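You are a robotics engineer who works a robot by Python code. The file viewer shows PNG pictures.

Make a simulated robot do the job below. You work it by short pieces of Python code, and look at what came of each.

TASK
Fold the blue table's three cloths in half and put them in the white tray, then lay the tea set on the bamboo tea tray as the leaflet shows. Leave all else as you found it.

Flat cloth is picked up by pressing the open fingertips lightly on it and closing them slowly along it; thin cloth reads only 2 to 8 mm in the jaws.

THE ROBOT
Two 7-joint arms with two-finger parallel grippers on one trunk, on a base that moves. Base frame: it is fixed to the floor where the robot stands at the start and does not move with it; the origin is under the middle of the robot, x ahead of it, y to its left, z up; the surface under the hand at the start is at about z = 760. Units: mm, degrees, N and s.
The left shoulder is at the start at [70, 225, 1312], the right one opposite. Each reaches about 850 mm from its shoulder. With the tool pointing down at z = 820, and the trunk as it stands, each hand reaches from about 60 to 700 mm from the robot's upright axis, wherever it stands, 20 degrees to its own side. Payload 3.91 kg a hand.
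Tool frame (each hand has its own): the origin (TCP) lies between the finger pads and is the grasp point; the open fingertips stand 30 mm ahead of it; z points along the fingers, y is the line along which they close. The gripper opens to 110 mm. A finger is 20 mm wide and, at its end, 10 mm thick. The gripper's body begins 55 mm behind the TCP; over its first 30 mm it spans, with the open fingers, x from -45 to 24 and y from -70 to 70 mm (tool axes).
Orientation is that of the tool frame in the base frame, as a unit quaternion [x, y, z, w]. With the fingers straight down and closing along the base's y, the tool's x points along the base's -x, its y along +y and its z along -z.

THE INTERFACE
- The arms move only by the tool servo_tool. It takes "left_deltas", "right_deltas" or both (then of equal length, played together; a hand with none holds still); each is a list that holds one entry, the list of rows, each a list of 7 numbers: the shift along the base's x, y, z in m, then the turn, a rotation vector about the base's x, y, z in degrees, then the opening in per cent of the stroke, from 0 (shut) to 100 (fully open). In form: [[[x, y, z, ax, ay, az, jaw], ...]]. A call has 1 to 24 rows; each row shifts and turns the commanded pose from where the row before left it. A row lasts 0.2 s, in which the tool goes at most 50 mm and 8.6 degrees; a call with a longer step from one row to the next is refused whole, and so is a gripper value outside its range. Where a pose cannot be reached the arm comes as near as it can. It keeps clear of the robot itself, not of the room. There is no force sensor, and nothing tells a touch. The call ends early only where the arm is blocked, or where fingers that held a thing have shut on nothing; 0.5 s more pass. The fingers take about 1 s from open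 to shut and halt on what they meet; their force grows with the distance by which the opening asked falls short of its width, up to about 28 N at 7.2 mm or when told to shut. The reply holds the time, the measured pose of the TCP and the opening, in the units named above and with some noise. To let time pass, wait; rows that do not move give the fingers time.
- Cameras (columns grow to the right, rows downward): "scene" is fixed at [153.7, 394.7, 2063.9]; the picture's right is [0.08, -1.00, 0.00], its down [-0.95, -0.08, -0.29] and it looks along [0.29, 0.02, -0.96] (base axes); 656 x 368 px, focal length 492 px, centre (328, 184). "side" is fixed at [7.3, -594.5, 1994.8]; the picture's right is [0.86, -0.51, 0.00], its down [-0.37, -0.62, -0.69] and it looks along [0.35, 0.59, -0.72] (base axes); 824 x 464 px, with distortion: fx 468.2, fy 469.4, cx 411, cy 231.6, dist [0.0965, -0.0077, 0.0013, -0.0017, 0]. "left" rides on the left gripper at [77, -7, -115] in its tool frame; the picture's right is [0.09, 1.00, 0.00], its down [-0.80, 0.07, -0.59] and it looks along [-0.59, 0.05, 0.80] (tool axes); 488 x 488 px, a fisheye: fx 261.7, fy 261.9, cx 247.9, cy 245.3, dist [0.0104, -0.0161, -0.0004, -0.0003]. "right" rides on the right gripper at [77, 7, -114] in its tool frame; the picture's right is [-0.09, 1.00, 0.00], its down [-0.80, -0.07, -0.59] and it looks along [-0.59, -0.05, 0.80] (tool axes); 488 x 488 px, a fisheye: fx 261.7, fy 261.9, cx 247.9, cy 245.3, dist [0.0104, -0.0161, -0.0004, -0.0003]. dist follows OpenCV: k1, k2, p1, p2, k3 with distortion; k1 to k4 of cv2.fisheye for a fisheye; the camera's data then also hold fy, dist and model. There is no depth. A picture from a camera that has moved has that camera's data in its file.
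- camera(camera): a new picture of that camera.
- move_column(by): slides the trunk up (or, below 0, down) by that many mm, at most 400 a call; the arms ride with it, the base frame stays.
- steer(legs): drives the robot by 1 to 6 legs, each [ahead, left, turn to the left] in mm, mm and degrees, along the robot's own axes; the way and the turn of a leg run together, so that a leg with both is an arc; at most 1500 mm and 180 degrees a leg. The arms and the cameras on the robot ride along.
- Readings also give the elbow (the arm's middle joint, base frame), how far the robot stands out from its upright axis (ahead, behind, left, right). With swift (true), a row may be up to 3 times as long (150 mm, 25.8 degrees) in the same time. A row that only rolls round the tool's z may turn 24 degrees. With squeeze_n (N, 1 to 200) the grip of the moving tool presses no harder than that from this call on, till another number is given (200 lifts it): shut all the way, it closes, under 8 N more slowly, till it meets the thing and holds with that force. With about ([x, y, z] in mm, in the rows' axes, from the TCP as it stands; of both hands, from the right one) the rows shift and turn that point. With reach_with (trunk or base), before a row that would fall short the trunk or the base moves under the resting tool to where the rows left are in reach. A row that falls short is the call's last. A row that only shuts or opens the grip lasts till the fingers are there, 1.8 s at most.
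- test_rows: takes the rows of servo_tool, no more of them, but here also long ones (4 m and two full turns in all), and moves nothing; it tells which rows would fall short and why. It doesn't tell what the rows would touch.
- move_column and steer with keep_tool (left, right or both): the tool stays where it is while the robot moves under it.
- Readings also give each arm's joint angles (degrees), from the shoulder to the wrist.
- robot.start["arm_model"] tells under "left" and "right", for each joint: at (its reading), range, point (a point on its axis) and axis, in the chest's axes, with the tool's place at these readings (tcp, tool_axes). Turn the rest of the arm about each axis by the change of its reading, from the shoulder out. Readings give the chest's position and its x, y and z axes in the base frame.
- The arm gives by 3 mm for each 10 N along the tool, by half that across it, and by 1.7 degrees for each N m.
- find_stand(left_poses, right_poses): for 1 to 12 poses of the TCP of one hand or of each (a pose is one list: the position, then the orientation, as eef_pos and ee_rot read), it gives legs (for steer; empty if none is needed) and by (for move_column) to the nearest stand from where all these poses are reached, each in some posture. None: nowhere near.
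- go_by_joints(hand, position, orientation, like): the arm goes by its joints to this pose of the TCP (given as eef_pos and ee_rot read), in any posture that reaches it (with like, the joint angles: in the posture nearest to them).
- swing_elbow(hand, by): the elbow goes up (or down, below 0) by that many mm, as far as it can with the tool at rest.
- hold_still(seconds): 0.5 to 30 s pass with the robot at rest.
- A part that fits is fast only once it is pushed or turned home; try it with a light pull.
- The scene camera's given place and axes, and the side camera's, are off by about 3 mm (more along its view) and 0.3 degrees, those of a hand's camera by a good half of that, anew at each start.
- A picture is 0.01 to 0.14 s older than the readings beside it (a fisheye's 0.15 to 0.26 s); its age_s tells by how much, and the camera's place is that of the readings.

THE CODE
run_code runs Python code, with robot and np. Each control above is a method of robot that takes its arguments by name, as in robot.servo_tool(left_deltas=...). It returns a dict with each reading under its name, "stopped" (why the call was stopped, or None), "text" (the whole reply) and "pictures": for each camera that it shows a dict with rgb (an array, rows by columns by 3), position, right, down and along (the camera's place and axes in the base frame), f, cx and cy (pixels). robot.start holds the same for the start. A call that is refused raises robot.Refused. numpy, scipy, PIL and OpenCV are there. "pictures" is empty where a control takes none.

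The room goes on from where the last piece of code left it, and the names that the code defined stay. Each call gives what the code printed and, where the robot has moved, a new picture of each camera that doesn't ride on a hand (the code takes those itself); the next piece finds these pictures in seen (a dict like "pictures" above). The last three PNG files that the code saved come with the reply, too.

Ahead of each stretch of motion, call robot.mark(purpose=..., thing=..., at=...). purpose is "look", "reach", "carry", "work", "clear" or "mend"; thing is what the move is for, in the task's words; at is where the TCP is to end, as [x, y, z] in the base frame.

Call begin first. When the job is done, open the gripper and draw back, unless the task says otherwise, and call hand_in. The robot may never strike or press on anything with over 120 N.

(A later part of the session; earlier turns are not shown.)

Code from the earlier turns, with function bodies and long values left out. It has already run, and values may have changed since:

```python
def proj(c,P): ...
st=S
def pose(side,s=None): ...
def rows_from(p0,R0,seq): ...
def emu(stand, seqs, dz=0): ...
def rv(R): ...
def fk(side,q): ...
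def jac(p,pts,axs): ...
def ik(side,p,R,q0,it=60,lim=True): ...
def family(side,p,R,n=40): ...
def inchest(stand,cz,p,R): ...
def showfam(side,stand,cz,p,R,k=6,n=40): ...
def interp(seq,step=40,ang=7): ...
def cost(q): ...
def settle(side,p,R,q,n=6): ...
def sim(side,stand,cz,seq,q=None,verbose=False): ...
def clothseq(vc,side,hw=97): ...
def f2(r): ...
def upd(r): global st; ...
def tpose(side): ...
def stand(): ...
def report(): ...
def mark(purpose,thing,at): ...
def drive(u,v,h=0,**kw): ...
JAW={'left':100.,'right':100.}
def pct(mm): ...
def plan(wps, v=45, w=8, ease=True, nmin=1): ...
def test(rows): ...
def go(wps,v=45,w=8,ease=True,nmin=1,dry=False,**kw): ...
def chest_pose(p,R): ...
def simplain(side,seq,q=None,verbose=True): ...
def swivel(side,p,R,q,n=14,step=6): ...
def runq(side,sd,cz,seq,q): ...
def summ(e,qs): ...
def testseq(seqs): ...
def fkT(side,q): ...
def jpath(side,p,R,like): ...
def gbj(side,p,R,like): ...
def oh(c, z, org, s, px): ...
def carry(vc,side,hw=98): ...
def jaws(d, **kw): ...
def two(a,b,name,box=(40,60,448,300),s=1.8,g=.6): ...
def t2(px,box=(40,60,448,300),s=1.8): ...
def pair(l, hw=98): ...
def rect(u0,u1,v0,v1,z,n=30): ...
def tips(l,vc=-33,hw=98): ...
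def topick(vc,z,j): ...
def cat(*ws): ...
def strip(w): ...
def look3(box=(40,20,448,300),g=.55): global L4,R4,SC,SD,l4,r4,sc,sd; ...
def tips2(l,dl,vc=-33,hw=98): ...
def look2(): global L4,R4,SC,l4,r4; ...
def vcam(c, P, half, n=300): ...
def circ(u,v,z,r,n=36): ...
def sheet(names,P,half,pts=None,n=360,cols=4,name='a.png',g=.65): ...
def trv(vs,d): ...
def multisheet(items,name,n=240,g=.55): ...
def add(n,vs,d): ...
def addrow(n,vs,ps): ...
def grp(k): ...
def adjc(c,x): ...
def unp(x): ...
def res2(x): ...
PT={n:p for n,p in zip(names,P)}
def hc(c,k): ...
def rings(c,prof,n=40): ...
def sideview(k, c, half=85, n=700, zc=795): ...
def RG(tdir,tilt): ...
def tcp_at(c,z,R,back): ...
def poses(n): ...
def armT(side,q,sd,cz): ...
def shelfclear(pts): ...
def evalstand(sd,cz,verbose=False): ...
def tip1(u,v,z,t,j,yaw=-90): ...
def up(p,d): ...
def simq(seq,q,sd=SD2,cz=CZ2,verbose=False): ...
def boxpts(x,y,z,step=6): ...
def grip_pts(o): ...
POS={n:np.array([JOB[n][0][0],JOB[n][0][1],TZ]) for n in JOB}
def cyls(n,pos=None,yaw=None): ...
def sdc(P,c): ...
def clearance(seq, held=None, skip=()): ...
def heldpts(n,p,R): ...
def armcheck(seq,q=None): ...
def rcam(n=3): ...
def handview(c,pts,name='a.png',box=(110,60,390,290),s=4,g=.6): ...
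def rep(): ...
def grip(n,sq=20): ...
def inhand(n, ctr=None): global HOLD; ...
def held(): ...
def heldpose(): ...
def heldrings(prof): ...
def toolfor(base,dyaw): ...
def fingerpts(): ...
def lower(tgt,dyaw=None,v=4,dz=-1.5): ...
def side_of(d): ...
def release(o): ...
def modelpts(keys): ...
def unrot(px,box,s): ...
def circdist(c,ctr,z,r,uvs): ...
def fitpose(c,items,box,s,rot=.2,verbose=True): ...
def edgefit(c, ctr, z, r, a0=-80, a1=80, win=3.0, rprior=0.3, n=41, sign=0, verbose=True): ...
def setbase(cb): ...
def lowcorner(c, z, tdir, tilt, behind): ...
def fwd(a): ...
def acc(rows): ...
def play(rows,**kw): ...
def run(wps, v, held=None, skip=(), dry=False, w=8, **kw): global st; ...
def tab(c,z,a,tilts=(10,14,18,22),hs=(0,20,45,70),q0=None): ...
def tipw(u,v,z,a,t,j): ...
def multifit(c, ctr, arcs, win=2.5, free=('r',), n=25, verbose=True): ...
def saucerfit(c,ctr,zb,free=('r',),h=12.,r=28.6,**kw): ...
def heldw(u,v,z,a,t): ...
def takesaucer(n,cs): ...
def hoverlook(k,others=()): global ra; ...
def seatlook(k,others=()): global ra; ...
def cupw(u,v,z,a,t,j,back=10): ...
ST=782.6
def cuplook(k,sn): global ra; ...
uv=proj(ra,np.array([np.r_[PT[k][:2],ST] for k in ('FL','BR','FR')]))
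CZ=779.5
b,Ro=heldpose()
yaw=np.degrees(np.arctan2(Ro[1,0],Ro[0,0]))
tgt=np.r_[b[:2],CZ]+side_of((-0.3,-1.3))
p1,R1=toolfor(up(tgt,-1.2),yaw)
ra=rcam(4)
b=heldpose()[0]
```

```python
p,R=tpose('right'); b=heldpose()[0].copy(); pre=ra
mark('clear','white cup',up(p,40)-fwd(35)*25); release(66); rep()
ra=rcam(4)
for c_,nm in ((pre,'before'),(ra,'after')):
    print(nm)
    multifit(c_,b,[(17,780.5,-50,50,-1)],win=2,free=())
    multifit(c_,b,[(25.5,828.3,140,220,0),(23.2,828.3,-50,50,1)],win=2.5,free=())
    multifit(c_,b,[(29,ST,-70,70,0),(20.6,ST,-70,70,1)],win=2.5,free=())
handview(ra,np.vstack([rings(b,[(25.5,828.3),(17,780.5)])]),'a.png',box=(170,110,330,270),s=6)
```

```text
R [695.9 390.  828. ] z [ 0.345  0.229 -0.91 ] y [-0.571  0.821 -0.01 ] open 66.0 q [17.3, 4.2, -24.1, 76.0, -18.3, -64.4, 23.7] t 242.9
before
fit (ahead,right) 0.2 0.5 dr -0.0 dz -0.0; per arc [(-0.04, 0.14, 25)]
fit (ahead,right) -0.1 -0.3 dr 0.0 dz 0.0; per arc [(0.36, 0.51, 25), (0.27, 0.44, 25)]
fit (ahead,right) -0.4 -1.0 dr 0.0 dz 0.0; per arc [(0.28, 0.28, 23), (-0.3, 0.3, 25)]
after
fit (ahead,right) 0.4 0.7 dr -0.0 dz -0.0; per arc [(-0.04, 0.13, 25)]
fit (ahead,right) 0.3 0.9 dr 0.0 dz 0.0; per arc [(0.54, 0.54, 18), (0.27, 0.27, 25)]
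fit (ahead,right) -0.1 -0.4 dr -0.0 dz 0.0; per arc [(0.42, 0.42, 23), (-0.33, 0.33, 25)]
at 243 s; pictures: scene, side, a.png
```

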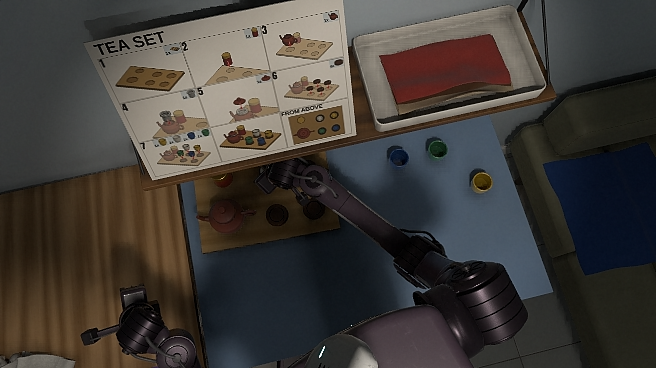

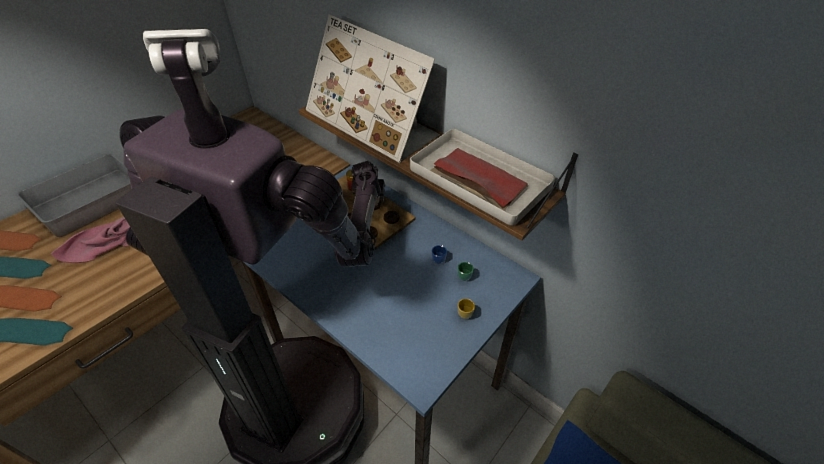

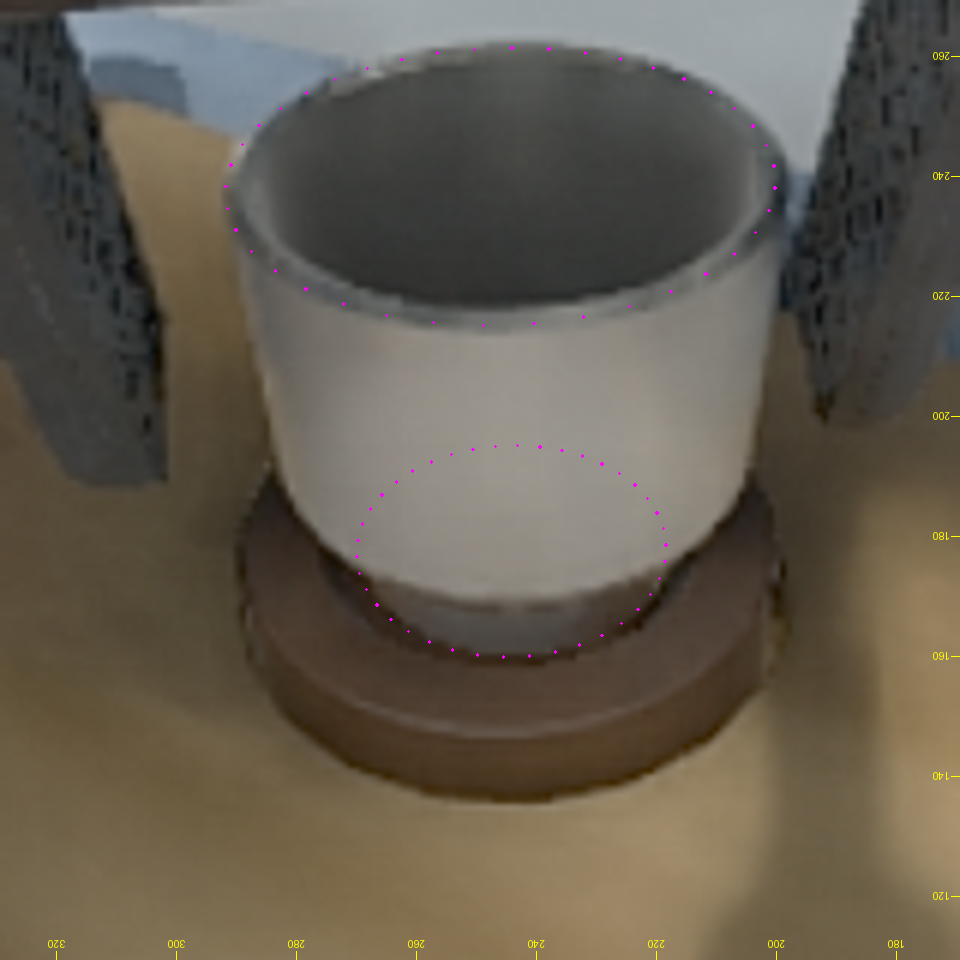

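```python
CZ=780.3; POS['white']=np.r_[b[:2],CZ]
p,R=tpose('right'); c=PT['yellow']
def toward(c,a,t=25):
    R0=RG(a,t); p0=tcp_at(c,792,R0,10); return p0,R0,fwd(a)
for a,t in ((-30,25),(-40,25),(-40,20)):
    p0,R0,f=toward(c,a,t)
    wps=[(up(p,18)-fwd(35)*22,R,68),cupw(632,318,838,28,23,69),cupw(570,110,840,-5,19,70),cupw(535,-75,836,a+6,t-2,72),cupw(c[0]-f[0]*20,c[1]-f[1]*20+3,822,a,t,72),(p0-R0[:,2]*12,R0,72),(p0,R0,70)]
    print(a,t,end=' '); run(wps,[20,42,48,48,36,22,12],dry=True)
```

```text
-30 25 18 rows; every row is in reach ; shelf 33 min [-29 -12 -24  75 -34 -77  24] max [ 18  11  57 122 -16 -60  35] {'g:table': 18.7, 'g:s4': 14.7, 'g:white': 5.5, 'g:yellow': 8.5}
-40 25 18 rows; every row is in reach ; shelf 33 min [-31  -6 -24  75 -21 -77  24] max [ 18  11  48 123 -17 -62  35] {'g:table': 18.7, 'g:s4': 14.7, 'g:white': 5.5, 'g:yellow': 8.9}
-40 20 18 rows; every row is in reach ; shelf 33 min [-28 -11 -24  75 -23 -77  24] max [ 18  12  54 122 -17 -64  35] {'g:table': 19.2, 'g:s4': 14.7, 'g:white': 5.5, 'g:yellow': 8.6}
at 243 s; pictures: scene, side
```

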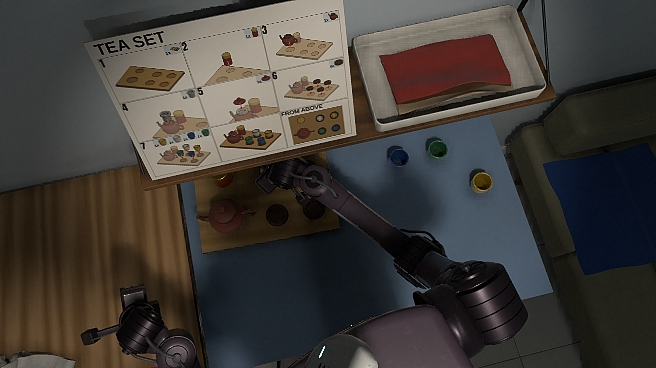

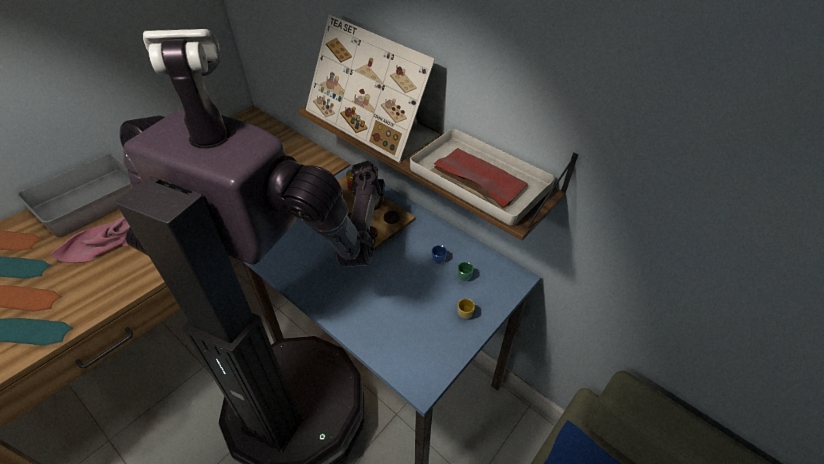

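```python
a,t=-38,25
p0,R0,f=toward(c,a,t)
wps=[(up(p,18)-fwd(35)*26,R,69),cupw(632,322,838,29,23,70),cupw(570,110,840,-5,19,70),cupw(535,-75,836,a+6,t-2,72),cupw(c[0]-f[0]*20,c[1]-f[1]*20+3,822,a,t,72),(p0-R0[:,2]*12,R0,72),(p0,R0,70)]
mark('reach','yellow cup',p0)
run(wps,[20,42,48,48,36,22,12]); rep()
def cuppre(c):
    global ra
    ra=rcam(3)
    c4,dr,dz=multifit(ra,c,[(25.5,807.8,130,230,0),(23.2,807.8,-50,50,0),(17,760,-45,45,0)],win=3,free=())
    handview(ra,np.vstack([rings(c4,[(25.5,807.8),(17,760)])]),'a.png',box=(150,110,350,300),s=4.5)
    return c4
c4=cuppre(c)
```

```text
18 rows; every row is in reach ; shelf 34 min [-31  -8 -24  75 -24 -77  24] max [ 18  11  49 123 -17 -61  35] {'g:table': 18.7, 'g:s4': 14.7, 'g:white': 5.5, 'g:yellow': 8.8}
R [ 542.9 -149.7  810.3] z [ 0.331 -0.266 -0.905] y [ 0.62   0.784 -0.003] open 69.9 q [-21.5, -1.4, 47.1, 103.9, -19.8, -61.3, 31.8] t 247.7
fit (ahead,right) 0.8 -0.7 dr -0.0 dz -0.0; per arc [(-0.22, 0.38, 21), (0.2, 0.2, 24), (-0.42, 0.42, 25)]
at 248 s; pictures: scene, side, a.png
```

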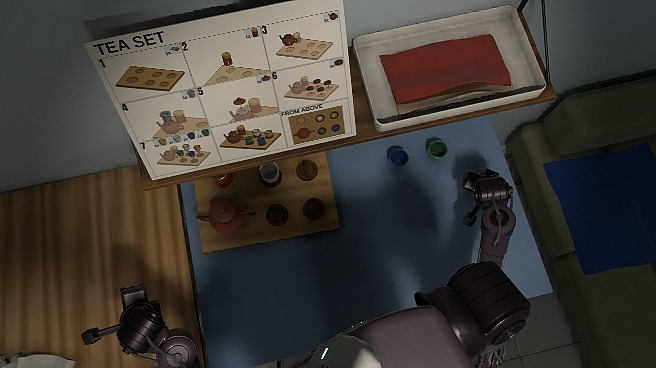

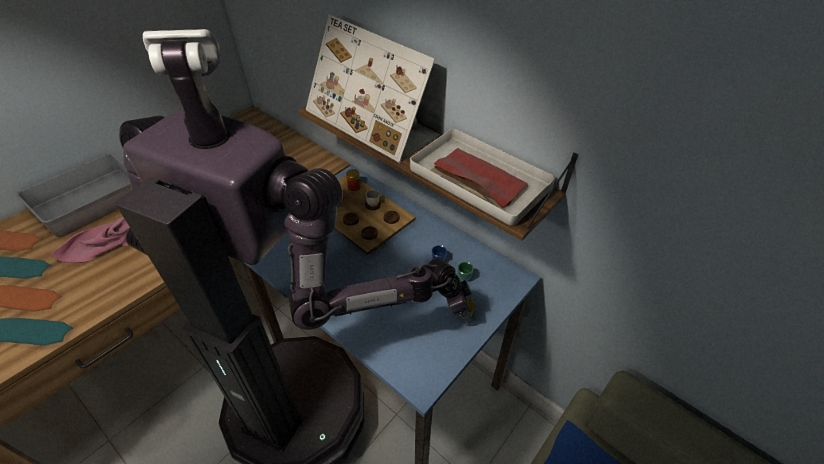

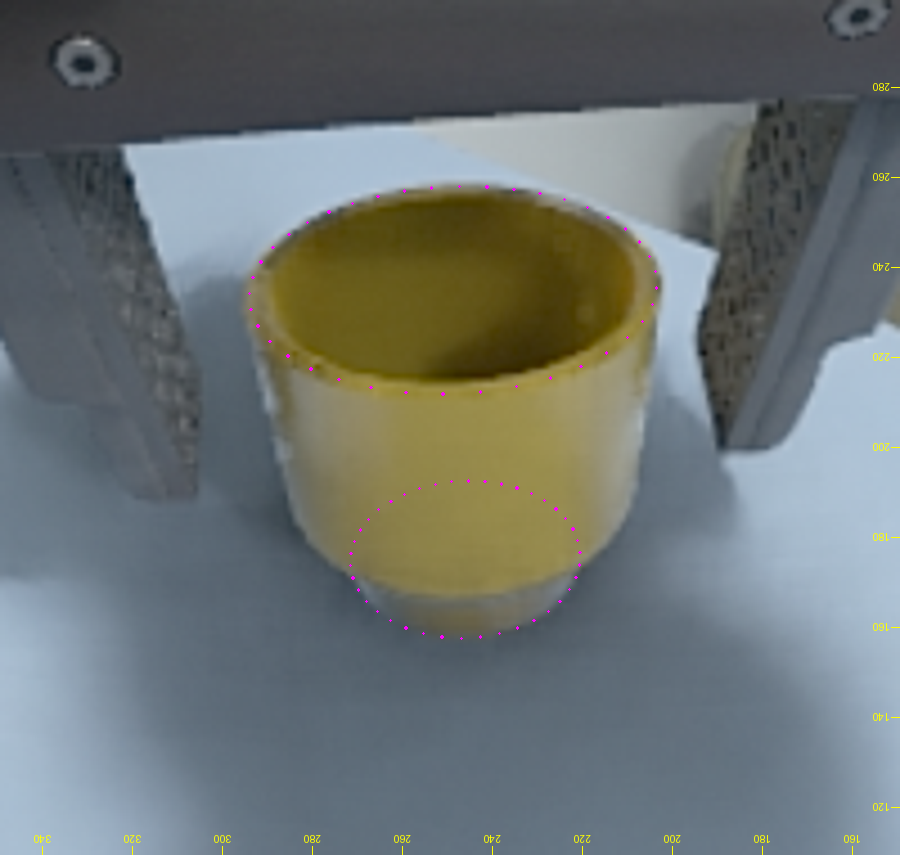

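```python
def takecup(n,c4):
    grip(n,16); rb=rcam(3); inhand(n,np.r_[c4,760]); b=heldpose()[0]
    c5,dr,dz=multifit(rb,b,[(25.5,807.8,140,220,0),(23.2,807.8,-50,50,0),(16.7,760,-45,45,0)],win=2,free=()); setbase(c5)
    return 49<st['right_opening']<54
if takecup('yellow',c4):
    p,R=tpose('right'); tgt=np.r_[PT['BR'][:2],CZ]
    wps=[(up(p,20),R,0),heldw(556,-110,798,-33,25),heldw(585,50,812,-10,25),heldw(675,245,805,18,25),heldw(tgt[0]-.5,tgt[1]-1.2,790,23,25)]
    mark('carry','yellow cup',heldw(tgt[0],tgt[1],CZ,23,25)[0])
    run(wps,[20,38,48,48,20],held=held(),dry=True)
```

```text
R [ 542.8 -149.6  810.2] z [ 0.325 -0.267 -0.907] y [ 0.621  0.784 -0.008] open 51.3 q [-21.4, -1.3, 46.9, 103.8, -19.6, -61.7, 31.8] t 249.6
in hand [11.8  0.3 49.9]
fit (ahead,right) -0.0 -0.4 dr -0.0 dz -0.0; per arc [(0.1, 0.24, 19), (0.19, 0.19, 25), (-0.19, 0.19, 25)]
16 rows; every row is in reach ; shelf 31 min [-29  -5 -13  90 -23 -72  22] max [  6  10  48 121 -13 -62  32] {'g:table': 18.5, 'h:table': 0.0, 'h:s3': 7.3, 'h:tray': 16.9}
at 250 s; pictures: scene, side
```

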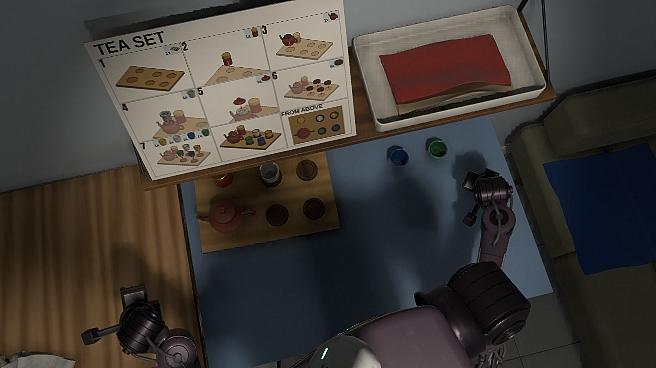

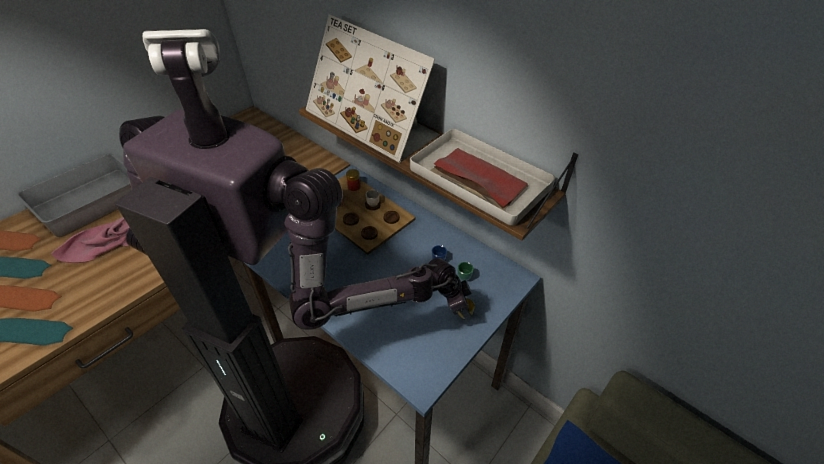

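```python
def cuplook(k):
    global ra
    ra=rcam(4); b=heldpose()[0]; print('base',b.round(1))
    print('cup',end=' '); cb,dr,dz=multifit(ra,b,[(16.8,b[2],-60,60,0)],win=2,free=())
    print(k,end=' '); ct,dr,dz=multifit(ra,PT[k],[(30.3,773,-70,70,1)],win=3,n=45,free=())
    print('saucer',end=' '); cs,dr,dz=multifit(ra,PT[k],[(29,ST,-70,70,0),(20.6,ST,-70,70,0)],win=2.5,free=())
    handview(ra,np.vstack([heldrings([(25.5,48),(16.8,0)]),rings(cs,[(29,ST),(20.6,ST)])]),'a.png',box=(170,110,330,270),s=6)
    return cb,cs
if run(wps,[20,38,48,48,20],held=held()):
    rep(); cb,cs=cuplook('BR')
```

```text
16 rows; every row is in reach ; shelf 31 min [-29  -5 -13  90 -23 -72  22] max [  6  10  48 121 -13 -62  32] {'g:table': 18.5, 'h:table': 0.0, 'h:s3': 7.3, 'h:tray': 16.9}
R [688.8 289.1 840.1] z [ 0.388  0.16  -0.908] y [-0.392  0.92  -0.005] open 51.1 q [5.0, 7.9, -12.8, 91.0, -15.3, -68.6, 22.5] t 253.3
base [698.1 293.4 789.9]
cup fit (ahead,right) 0.5 0.6 dr 0.0 dz 0.0; per arc [(0.0, 0.07, 25)]
BR fit (ahead,right) 0.3 0.3 dr 0.0 dz 0.0; per arc [(0.0, 0.15, 45)]
saucer fit (ahead,right) 0.6 0.1 dr -0.0 dz 0.0; per arc [(0.33, 0.33, 22), (-0.36, 0.36, 25)]
at 253 s; pictures: scene, side, a.png
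```

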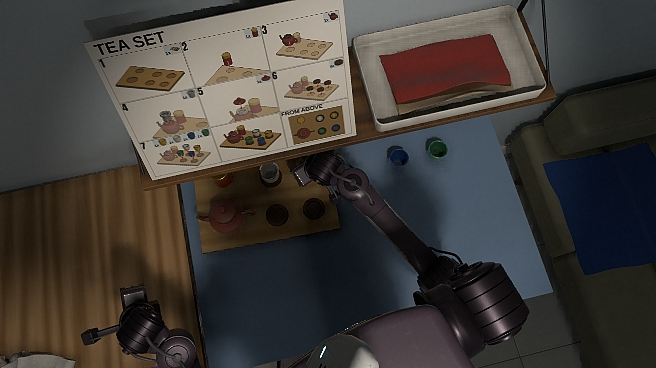

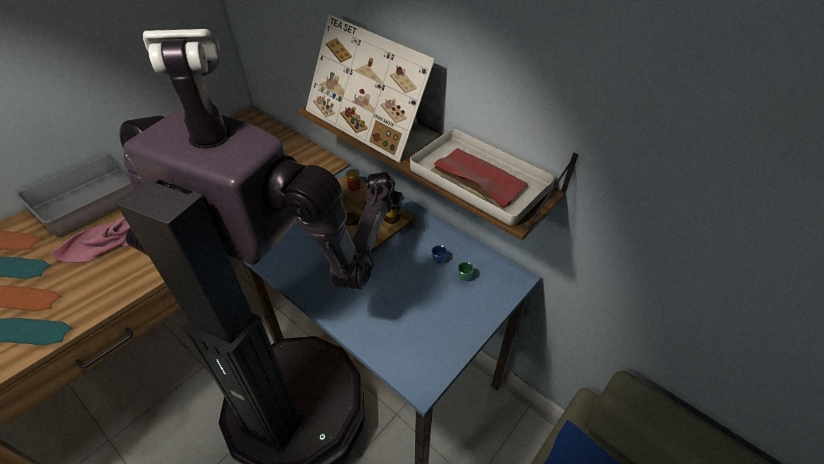

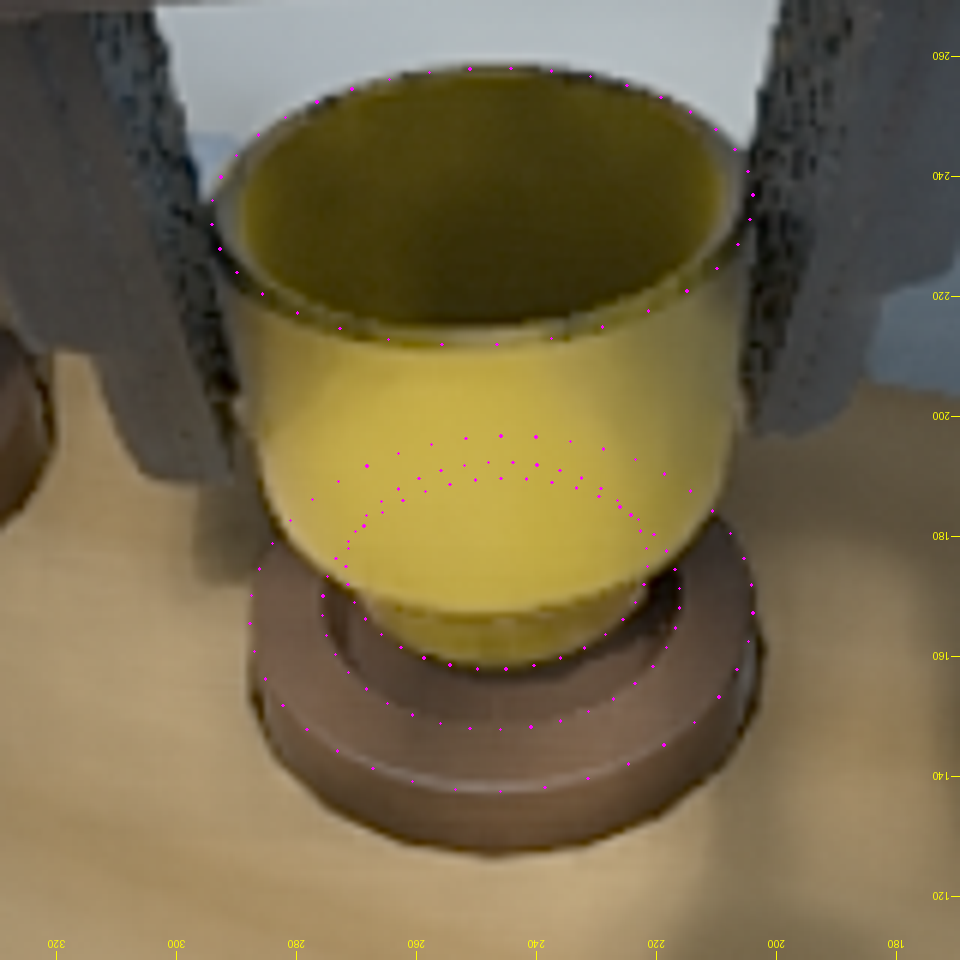

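```python
def cupseat():
    global ra
    ra=rcam(4); b=heldpose()[0]
    print('cup',end=' '); multifit(ra,b,[(16.8,b[2],-50,50,-1)],win=2,free=())
    print('saucer',end=' '); multifit(ra,b,[(29,ST,-70,70,0),(20.6,ST,-70,70,1)],win=2.5,free=())
    handview(ra,np.vstack([heldrings([(25.5,48)])]),'a.png',box=(170,110,330,270),s=6)
tgt=np.r_[PT['BR'][:2],CZ]+side_of((0.1,-0.6))
lower(tgt,dz=-1.6); cupseat()
POS['yellow']=heldpose()[0].copy()
p,R=tpose('right'); c=PT['green']
for a,t in ((-20,25),(-30,25)):
    p0,R0,f=toward(c,a,t)
    wps=[(up(p,18)-fwd(23)*26,R,69),cupw(635,225,840,16,24,70),cupw(612,50,846,-8,24,72),cupw(c[0]-f[0]*26,c[1]-f[1]*26+3,826,a,t,72),(p0-R0[:,2]*12,R0,72),(p0,R0,70)]
    print(a,t,end=' '); run(wps,[20,42,48,42,22,12],dry=True)
```

```text
R [689.4 290.5 830.5] z [ 0.388  0.162 -0.908] y [-0.392  0.92  -0.003] open 51.1 q [5.3, 8.1, -13.5, 89.2, -14.6, -66.9, 22.5] t 254.4
base [698.6 294.9 780.3] aim [699.1 294.1 780.3] dz -1.6 up [ 0.002 -0.004  1.   ]
cup fit (ahead,right) 0.8 1.1 dr 0.0 dz 0.0; per arc [(-0.17, 0.26, 21)]
saucer fit (ahead,right) 0.8 1.3 dr -0.0 dz 0.0; per arc [(0.31, 0.31, 25), (-0.4, 0.4, 25)]
-20 25 14 rows; every row is in reach ; shelf 38 min [-21   0 -14  88 -21 -73  23] max [  6  10  34 116 -14 -63  27] {'g:table': 18.7, 'g:s3': 16.4, 'g:yellow': -17.1, 'g:blue': 20.1, 'g:green': 9.0}
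-30 25 16 rows; every row is in reach ; shelf 37 min [-21   2 -14  88 -19 -73  23] max [  6  10  26 116  -8 -65  33] {'g:table': 18.7, 'g:s3': 16.4, 'g:yellow': -16.9, 'g:blue': 15.3, 'g:green': 9.0}
at 254 s; pictures: scene, side, a.png
```

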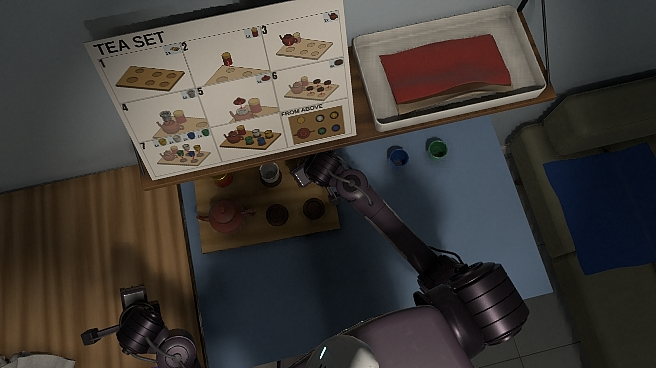

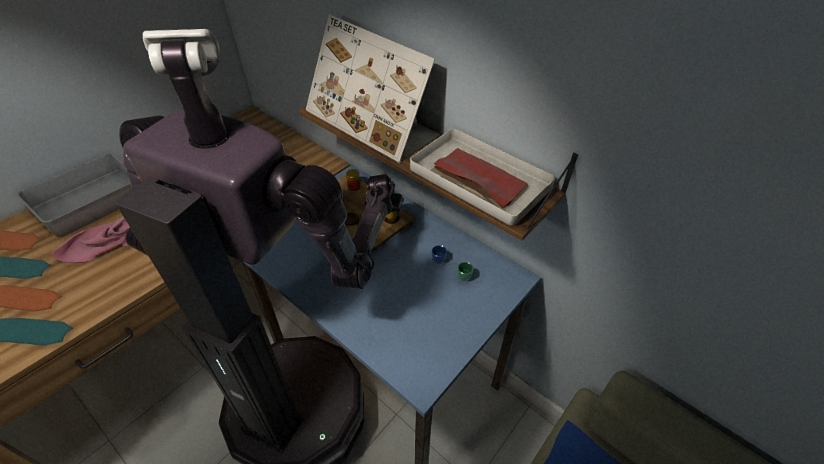

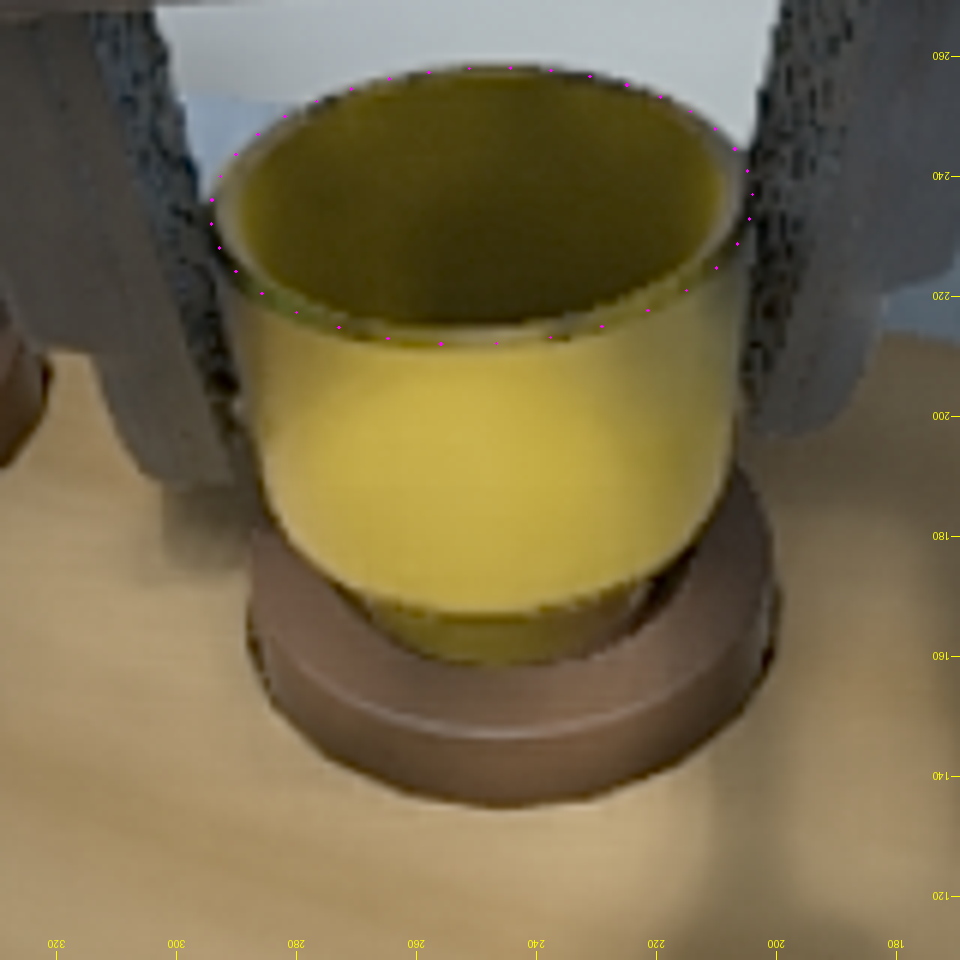

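```python
a,t=-20,25; p0,R0,f=toward(c,a,t)
wps=[(up(p,17)-fwd(23)*30,R,70),cupw(632,228,840,16,24,70),cupw(612,50,846,-8,24,72),cupw(c[0]-f[0]*26,c[1]-f[1]*26+3,826,a,t,72),(p0-R0[:,2]*12,R0,72),(p0,R0,70)]
mark('clear','yellow cup',wps[0][0]); release(68)
mark('reach','green cup',p0)
run(wps,[20,42,48,42,22,12]); rep()
c4=cuppre(c)
```

```text
14 rows; every row is in reach ; shelf 40 min [-21   0 -14  88 -20 -73  22] max [  6  10  34 116 -14 -63  27] {'g:table': 18.7, 'g:s3': 15.8, 'g:yellow': 6.9, 'g:blue': 20.4, 'g:green': 9.0}
R [657.5 -63.  810.2] z [ 0.39  -0.151 -0.908] y [ 0.344  0.939 -0.008] open 71.1 q [-10.1, 7.0, 31.8, 94.5, -17.2, -63.5, 24.9] t 258.5
fit (ahead,right) 0.2 0.7 dr -0.0 dz -0.0; per arc [(-0.13, 0.18, 17), (0.13, 0.13, 25), (-0.46, 0.59, 23)]
at 258 s; pictures: scene, side, a.png
```

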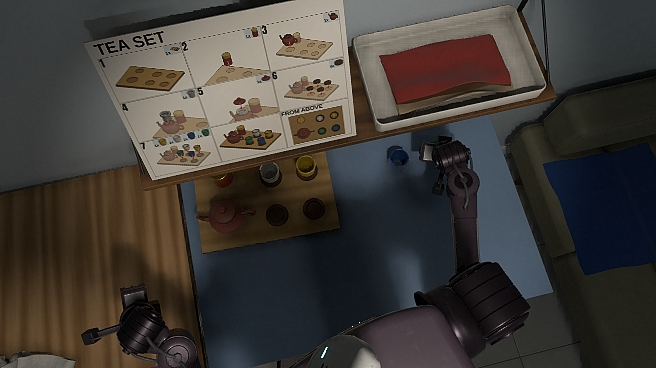

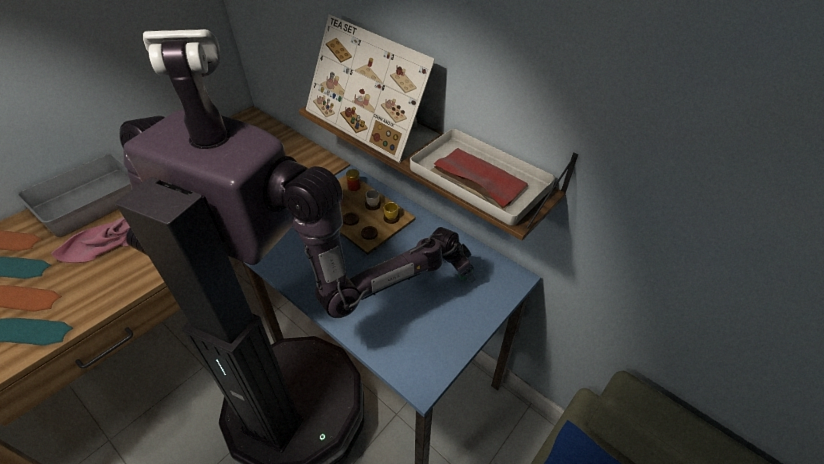

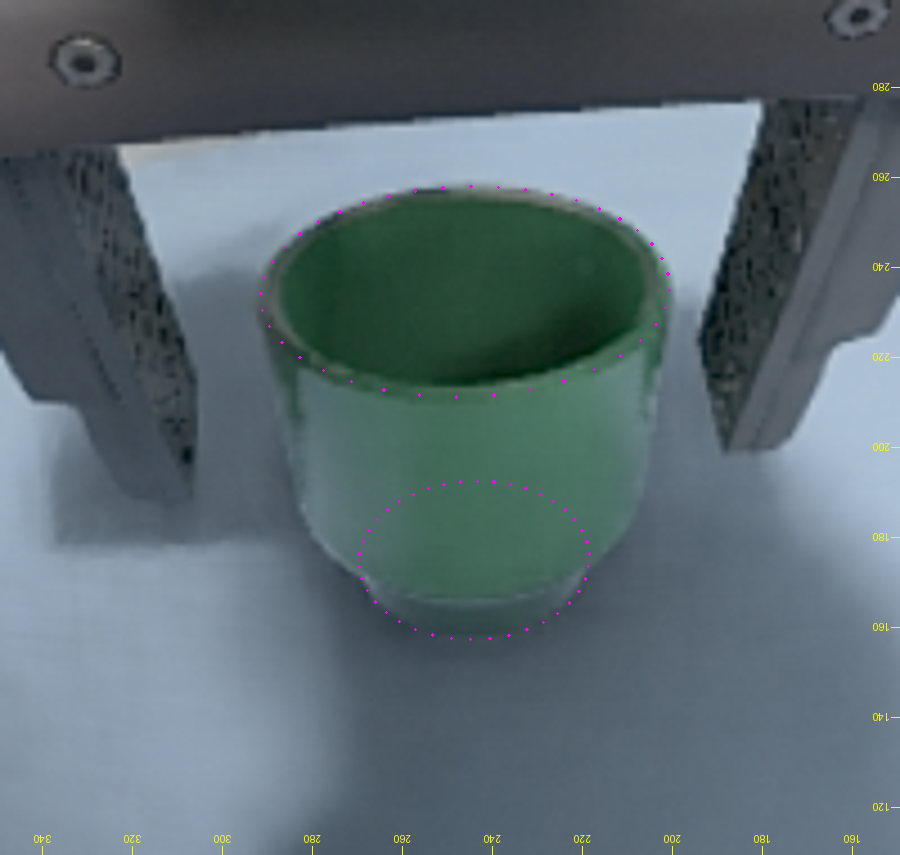

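```python
if takecup('green',c4):
    p,R=tpose('right'); tgt=np.r_[PT['FL'][:2],CZ]
    wps=[(up(p,20)-f*3,R,0),heldw(618,-28,800,-17,25),heldw(588,60,812,-6,25),heldw(580,220,810,19,25),heldw(588,355,803,38,25),heldw(tgt[0]-.2,tgt[1]-1.2,790,43,25)]
    mark('carry','green cup',heldw(tgt[0],tgt[1],CZ,43,25)[0])
    run(wps,[20,38,48,48,46,20],held=held(),dry=True)
```

```text
R [657.7 -63.  810.1] z [ 0.39  -0.15  -0.908] y [ 0.342  0.94  -0.009] open 50.8 q [-10.2, 7.0, 31.7, 94.6, -17.1, -63.5, 24.9] t 260.3
in hand [12.4  0.3 49.5]
fit (ahead,right) 0.8 -0.5 dr -0.0 dz 0.0; per arc [(-0.14, 0.18, 8), (-0.16, 0.27, 25), (0.21, 0.3, 23)]
15 rows; every row is in reach ; shelf 55 min [-28  -1 -28  94 -21 -71  17] max [  1  13  33 121 -11 -64  25] {'g:table': 18.3, 'h:table': 0.0, 'h:s1': 21.7, 'h:s2': 7.2, 'h:tray': 16.8}
at 260 s; pictures: scene, side
```

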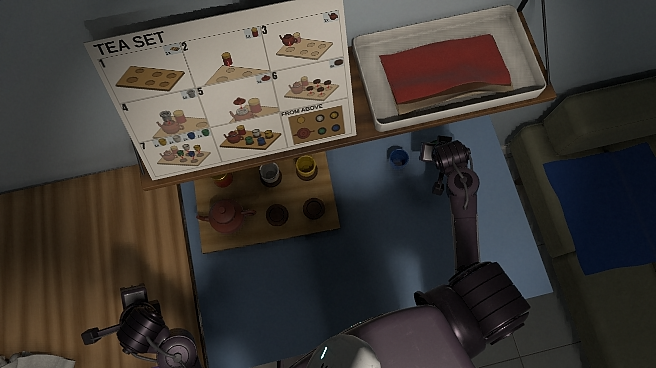

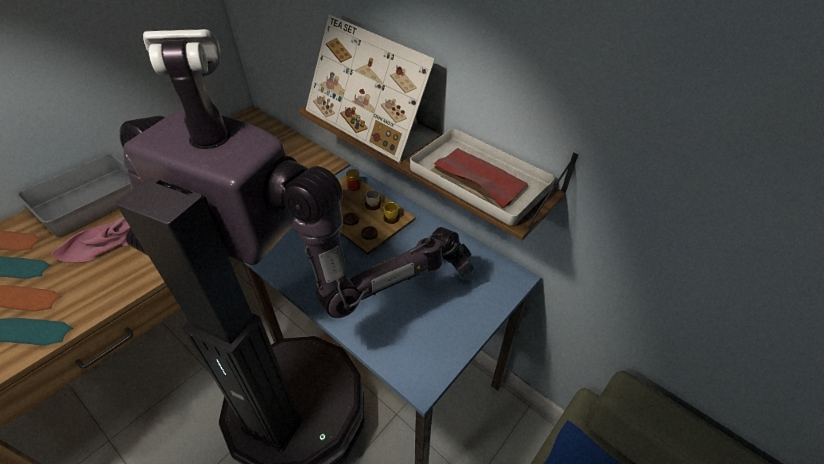

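```python
if run(wps,[20,38,48,48,46,20],held=held()):
    rep(); cb,cs=cuplook('FL')
```

```text
15 rows; every row is in reach ; shelf 55 min [-28  -1 -28  94 -21 -71  17] max [  1  13  33 121 -11 -64  25] {'g:table': 18.3, 'h:table': 0.0, 'h:s1': 21.7, 'h:s2': 7.2, 'h:tray': 16.8}
R [586.1 391.9 840.4] z [ 0.314  0.283 -0.906] y [-0.679  0.735 -0.006] open 50.8 q [0.7, 7.2, -28.3, 97.5, -14.0, -68.9, 17.2] t 264.1
base [593.4 399.4 790.3]
cup fit (ahead,right) 0.3 0.7 dr 0.0 dz 0.0; per arc [(0.01, 0.1, 25)]
FL fit (ahead,right) 0.3 0.1 dr 0.0 dz 0.0; per arc [(0.01, 0.16, 45)]
saucer fit (ahead,right) 1.5 -0.0 dr -0.0 dz 0.0; per arc [(0.7, 0.79, 22), (-0.22, 0.22, 25)]
at 264 s; pictures: scene, side, a.png
```

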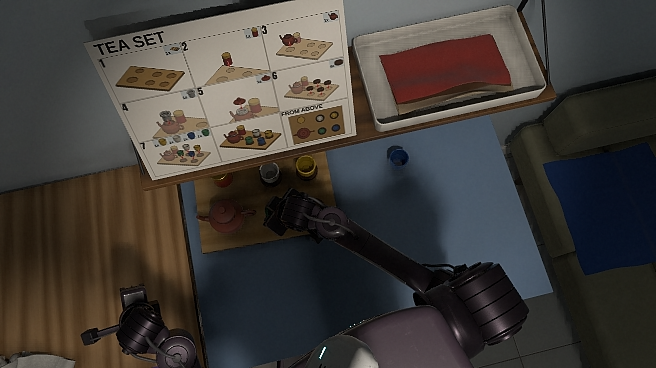

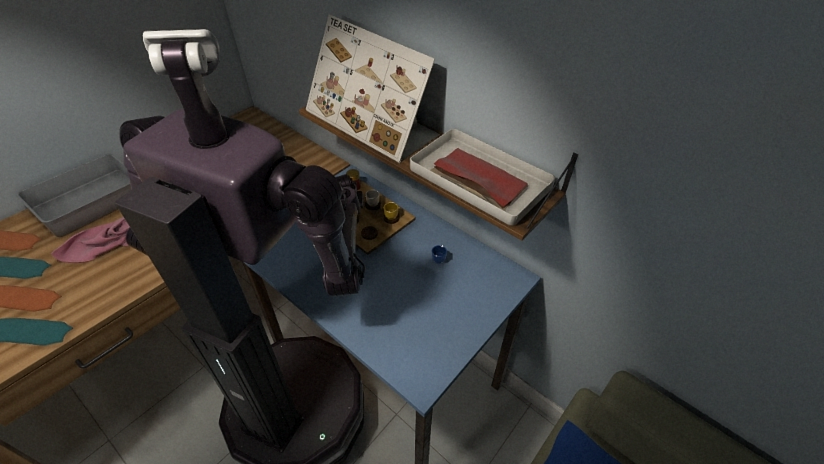

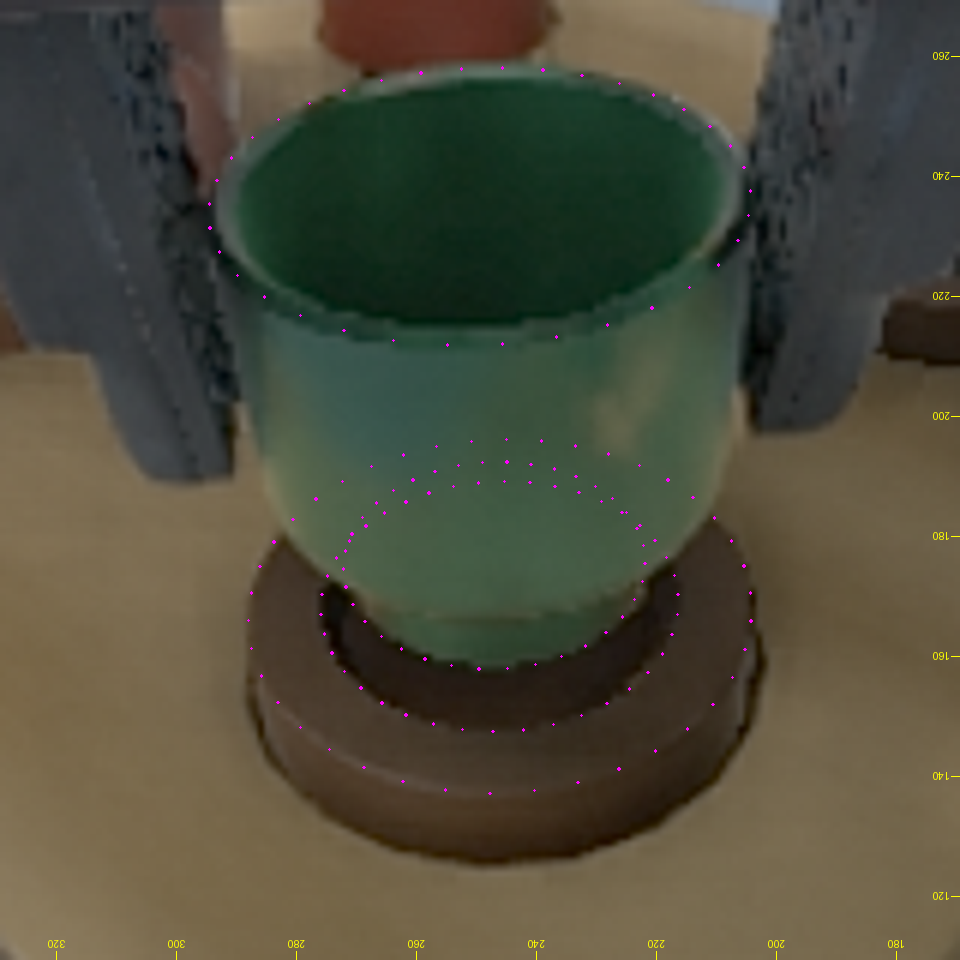

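```python
tgt=np.r_[PT['FL'][:2],CZ]+side_of((0.8,-0.5))
lower(tgt,dz=-1.6); cupseat()
POS['green']=heldpose()[0].copy()
p,R=tpose('right'); c=PT['blue']
a,t=-5,25; p0,R0,f=toward(c,a,t)
wps=[(up(p,18)-fwd(43)*27,R,69),cupw(560,322,846,34,24,70),cupw(600,150,842,8,24,72),cupw(c[0]-f[0]*26,c[1]-f[1]*26+3,824,a,t,72),(p0-R0[:,2]*12,R0,72),(p0,R0,70)]
j_=JAW['right']; JAW['right']=pct(68); run(wps,[20,42,48,44,22,12],dry=True); JAW['right']=j_
```

```text
R [586.8 391.8 830.4] z [ 0.313  0.277 -0.908] y [-0.677  0.736 -0.009] open 50.8 q [1.3, 7.5, -29.2, 95.6, -13.1, -67.7, 17.3] t 265.2
base [594.1 399.  780.3] aim [594.1 400.  780.3] dz -1.6 up [-0.     0.001  1.   ]
cup fit (ahead,right) 0.9 -0.0 dr 0.0 dz 0.0; per arc [(0.0, 0.12, 16)]
saucer fit (ahead,right) 1.2 0.3 dr 0.0 dz 0.0; per arc [(0.64, 0.76, 22), (-0.22, 0.26, 24)]
14 rows; every row is in reach ; shelf 61 min [-22   2 -29  95 -18 -73  17] max [  2  14  21 118 -11 -63  23] {'g:table': 18.7, 'g:s2': 16.8, 'g:green': 6.6, 'g:blue': 9.0}
at 265 s; pictures: scene, side, a.png
```

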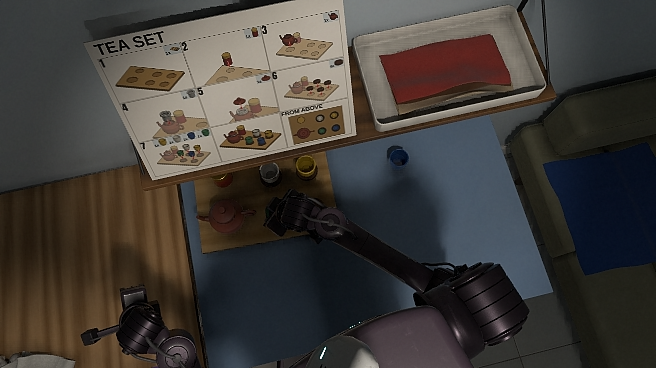

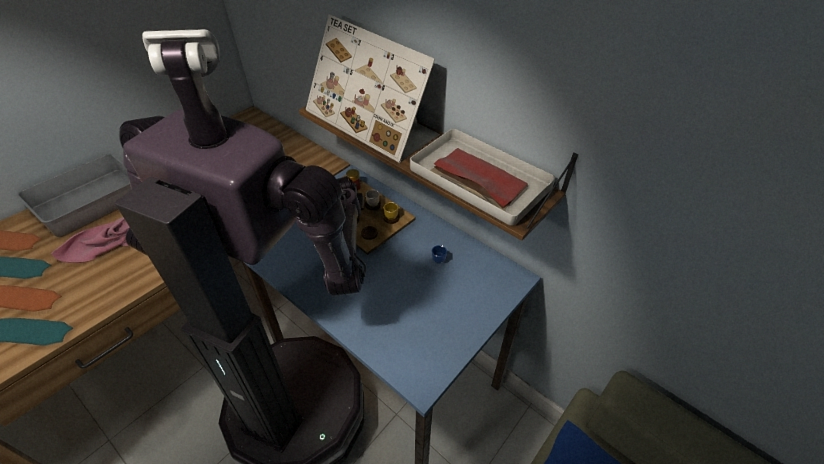

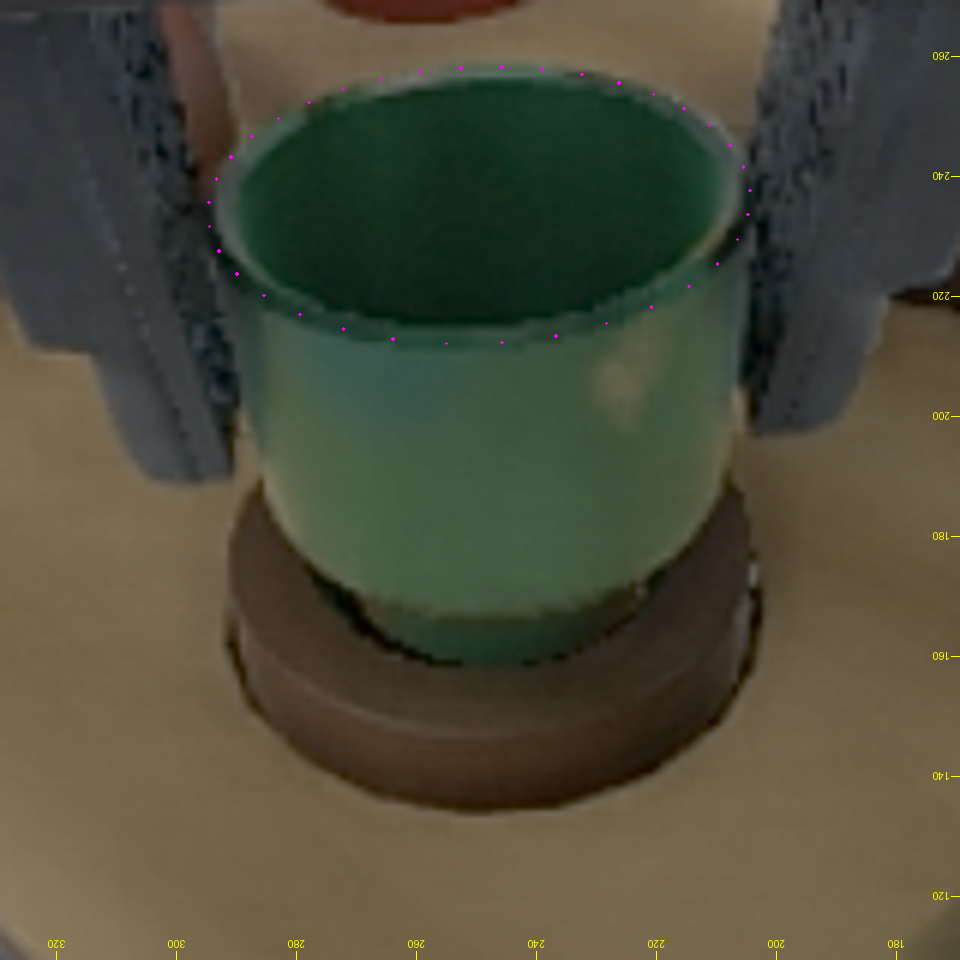

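```python
mark('clear','green cup',wps[0][0]); release(68)
mark('reach','blue cup',p0)
run(wps,[20,42,48,44,22,12]); rep()
c4=cuppre(c)
```

```text
14 rows; every row is in reach ; shelf 61 min [-22   2 -30  95 -18 -73  17] max [  2  14  21 118 -11 -63  23] {'g:table': 18.7, 'g:s2': 15.1, 'g:green': 6.6, 'g:blue': 9.0}
R [658.8  44.2 810.1] z [ 0.418 -0.045 -0.908] y [ 0.09   0.996 -0.008] open 70.8 q [-12.4, 6.2, 18.6, 99.1, -15.1, -63.4, 21.1] t 269.5
fit (ahead,right) -0.2 0.3 dr -0.0 dz -0.0; per arc [(-0.52, 0.52, 14), (0.13, 0.26, 23), (-0.86, 0.87, 24)]
at 270 s; pictures: scene, side, a.png
```

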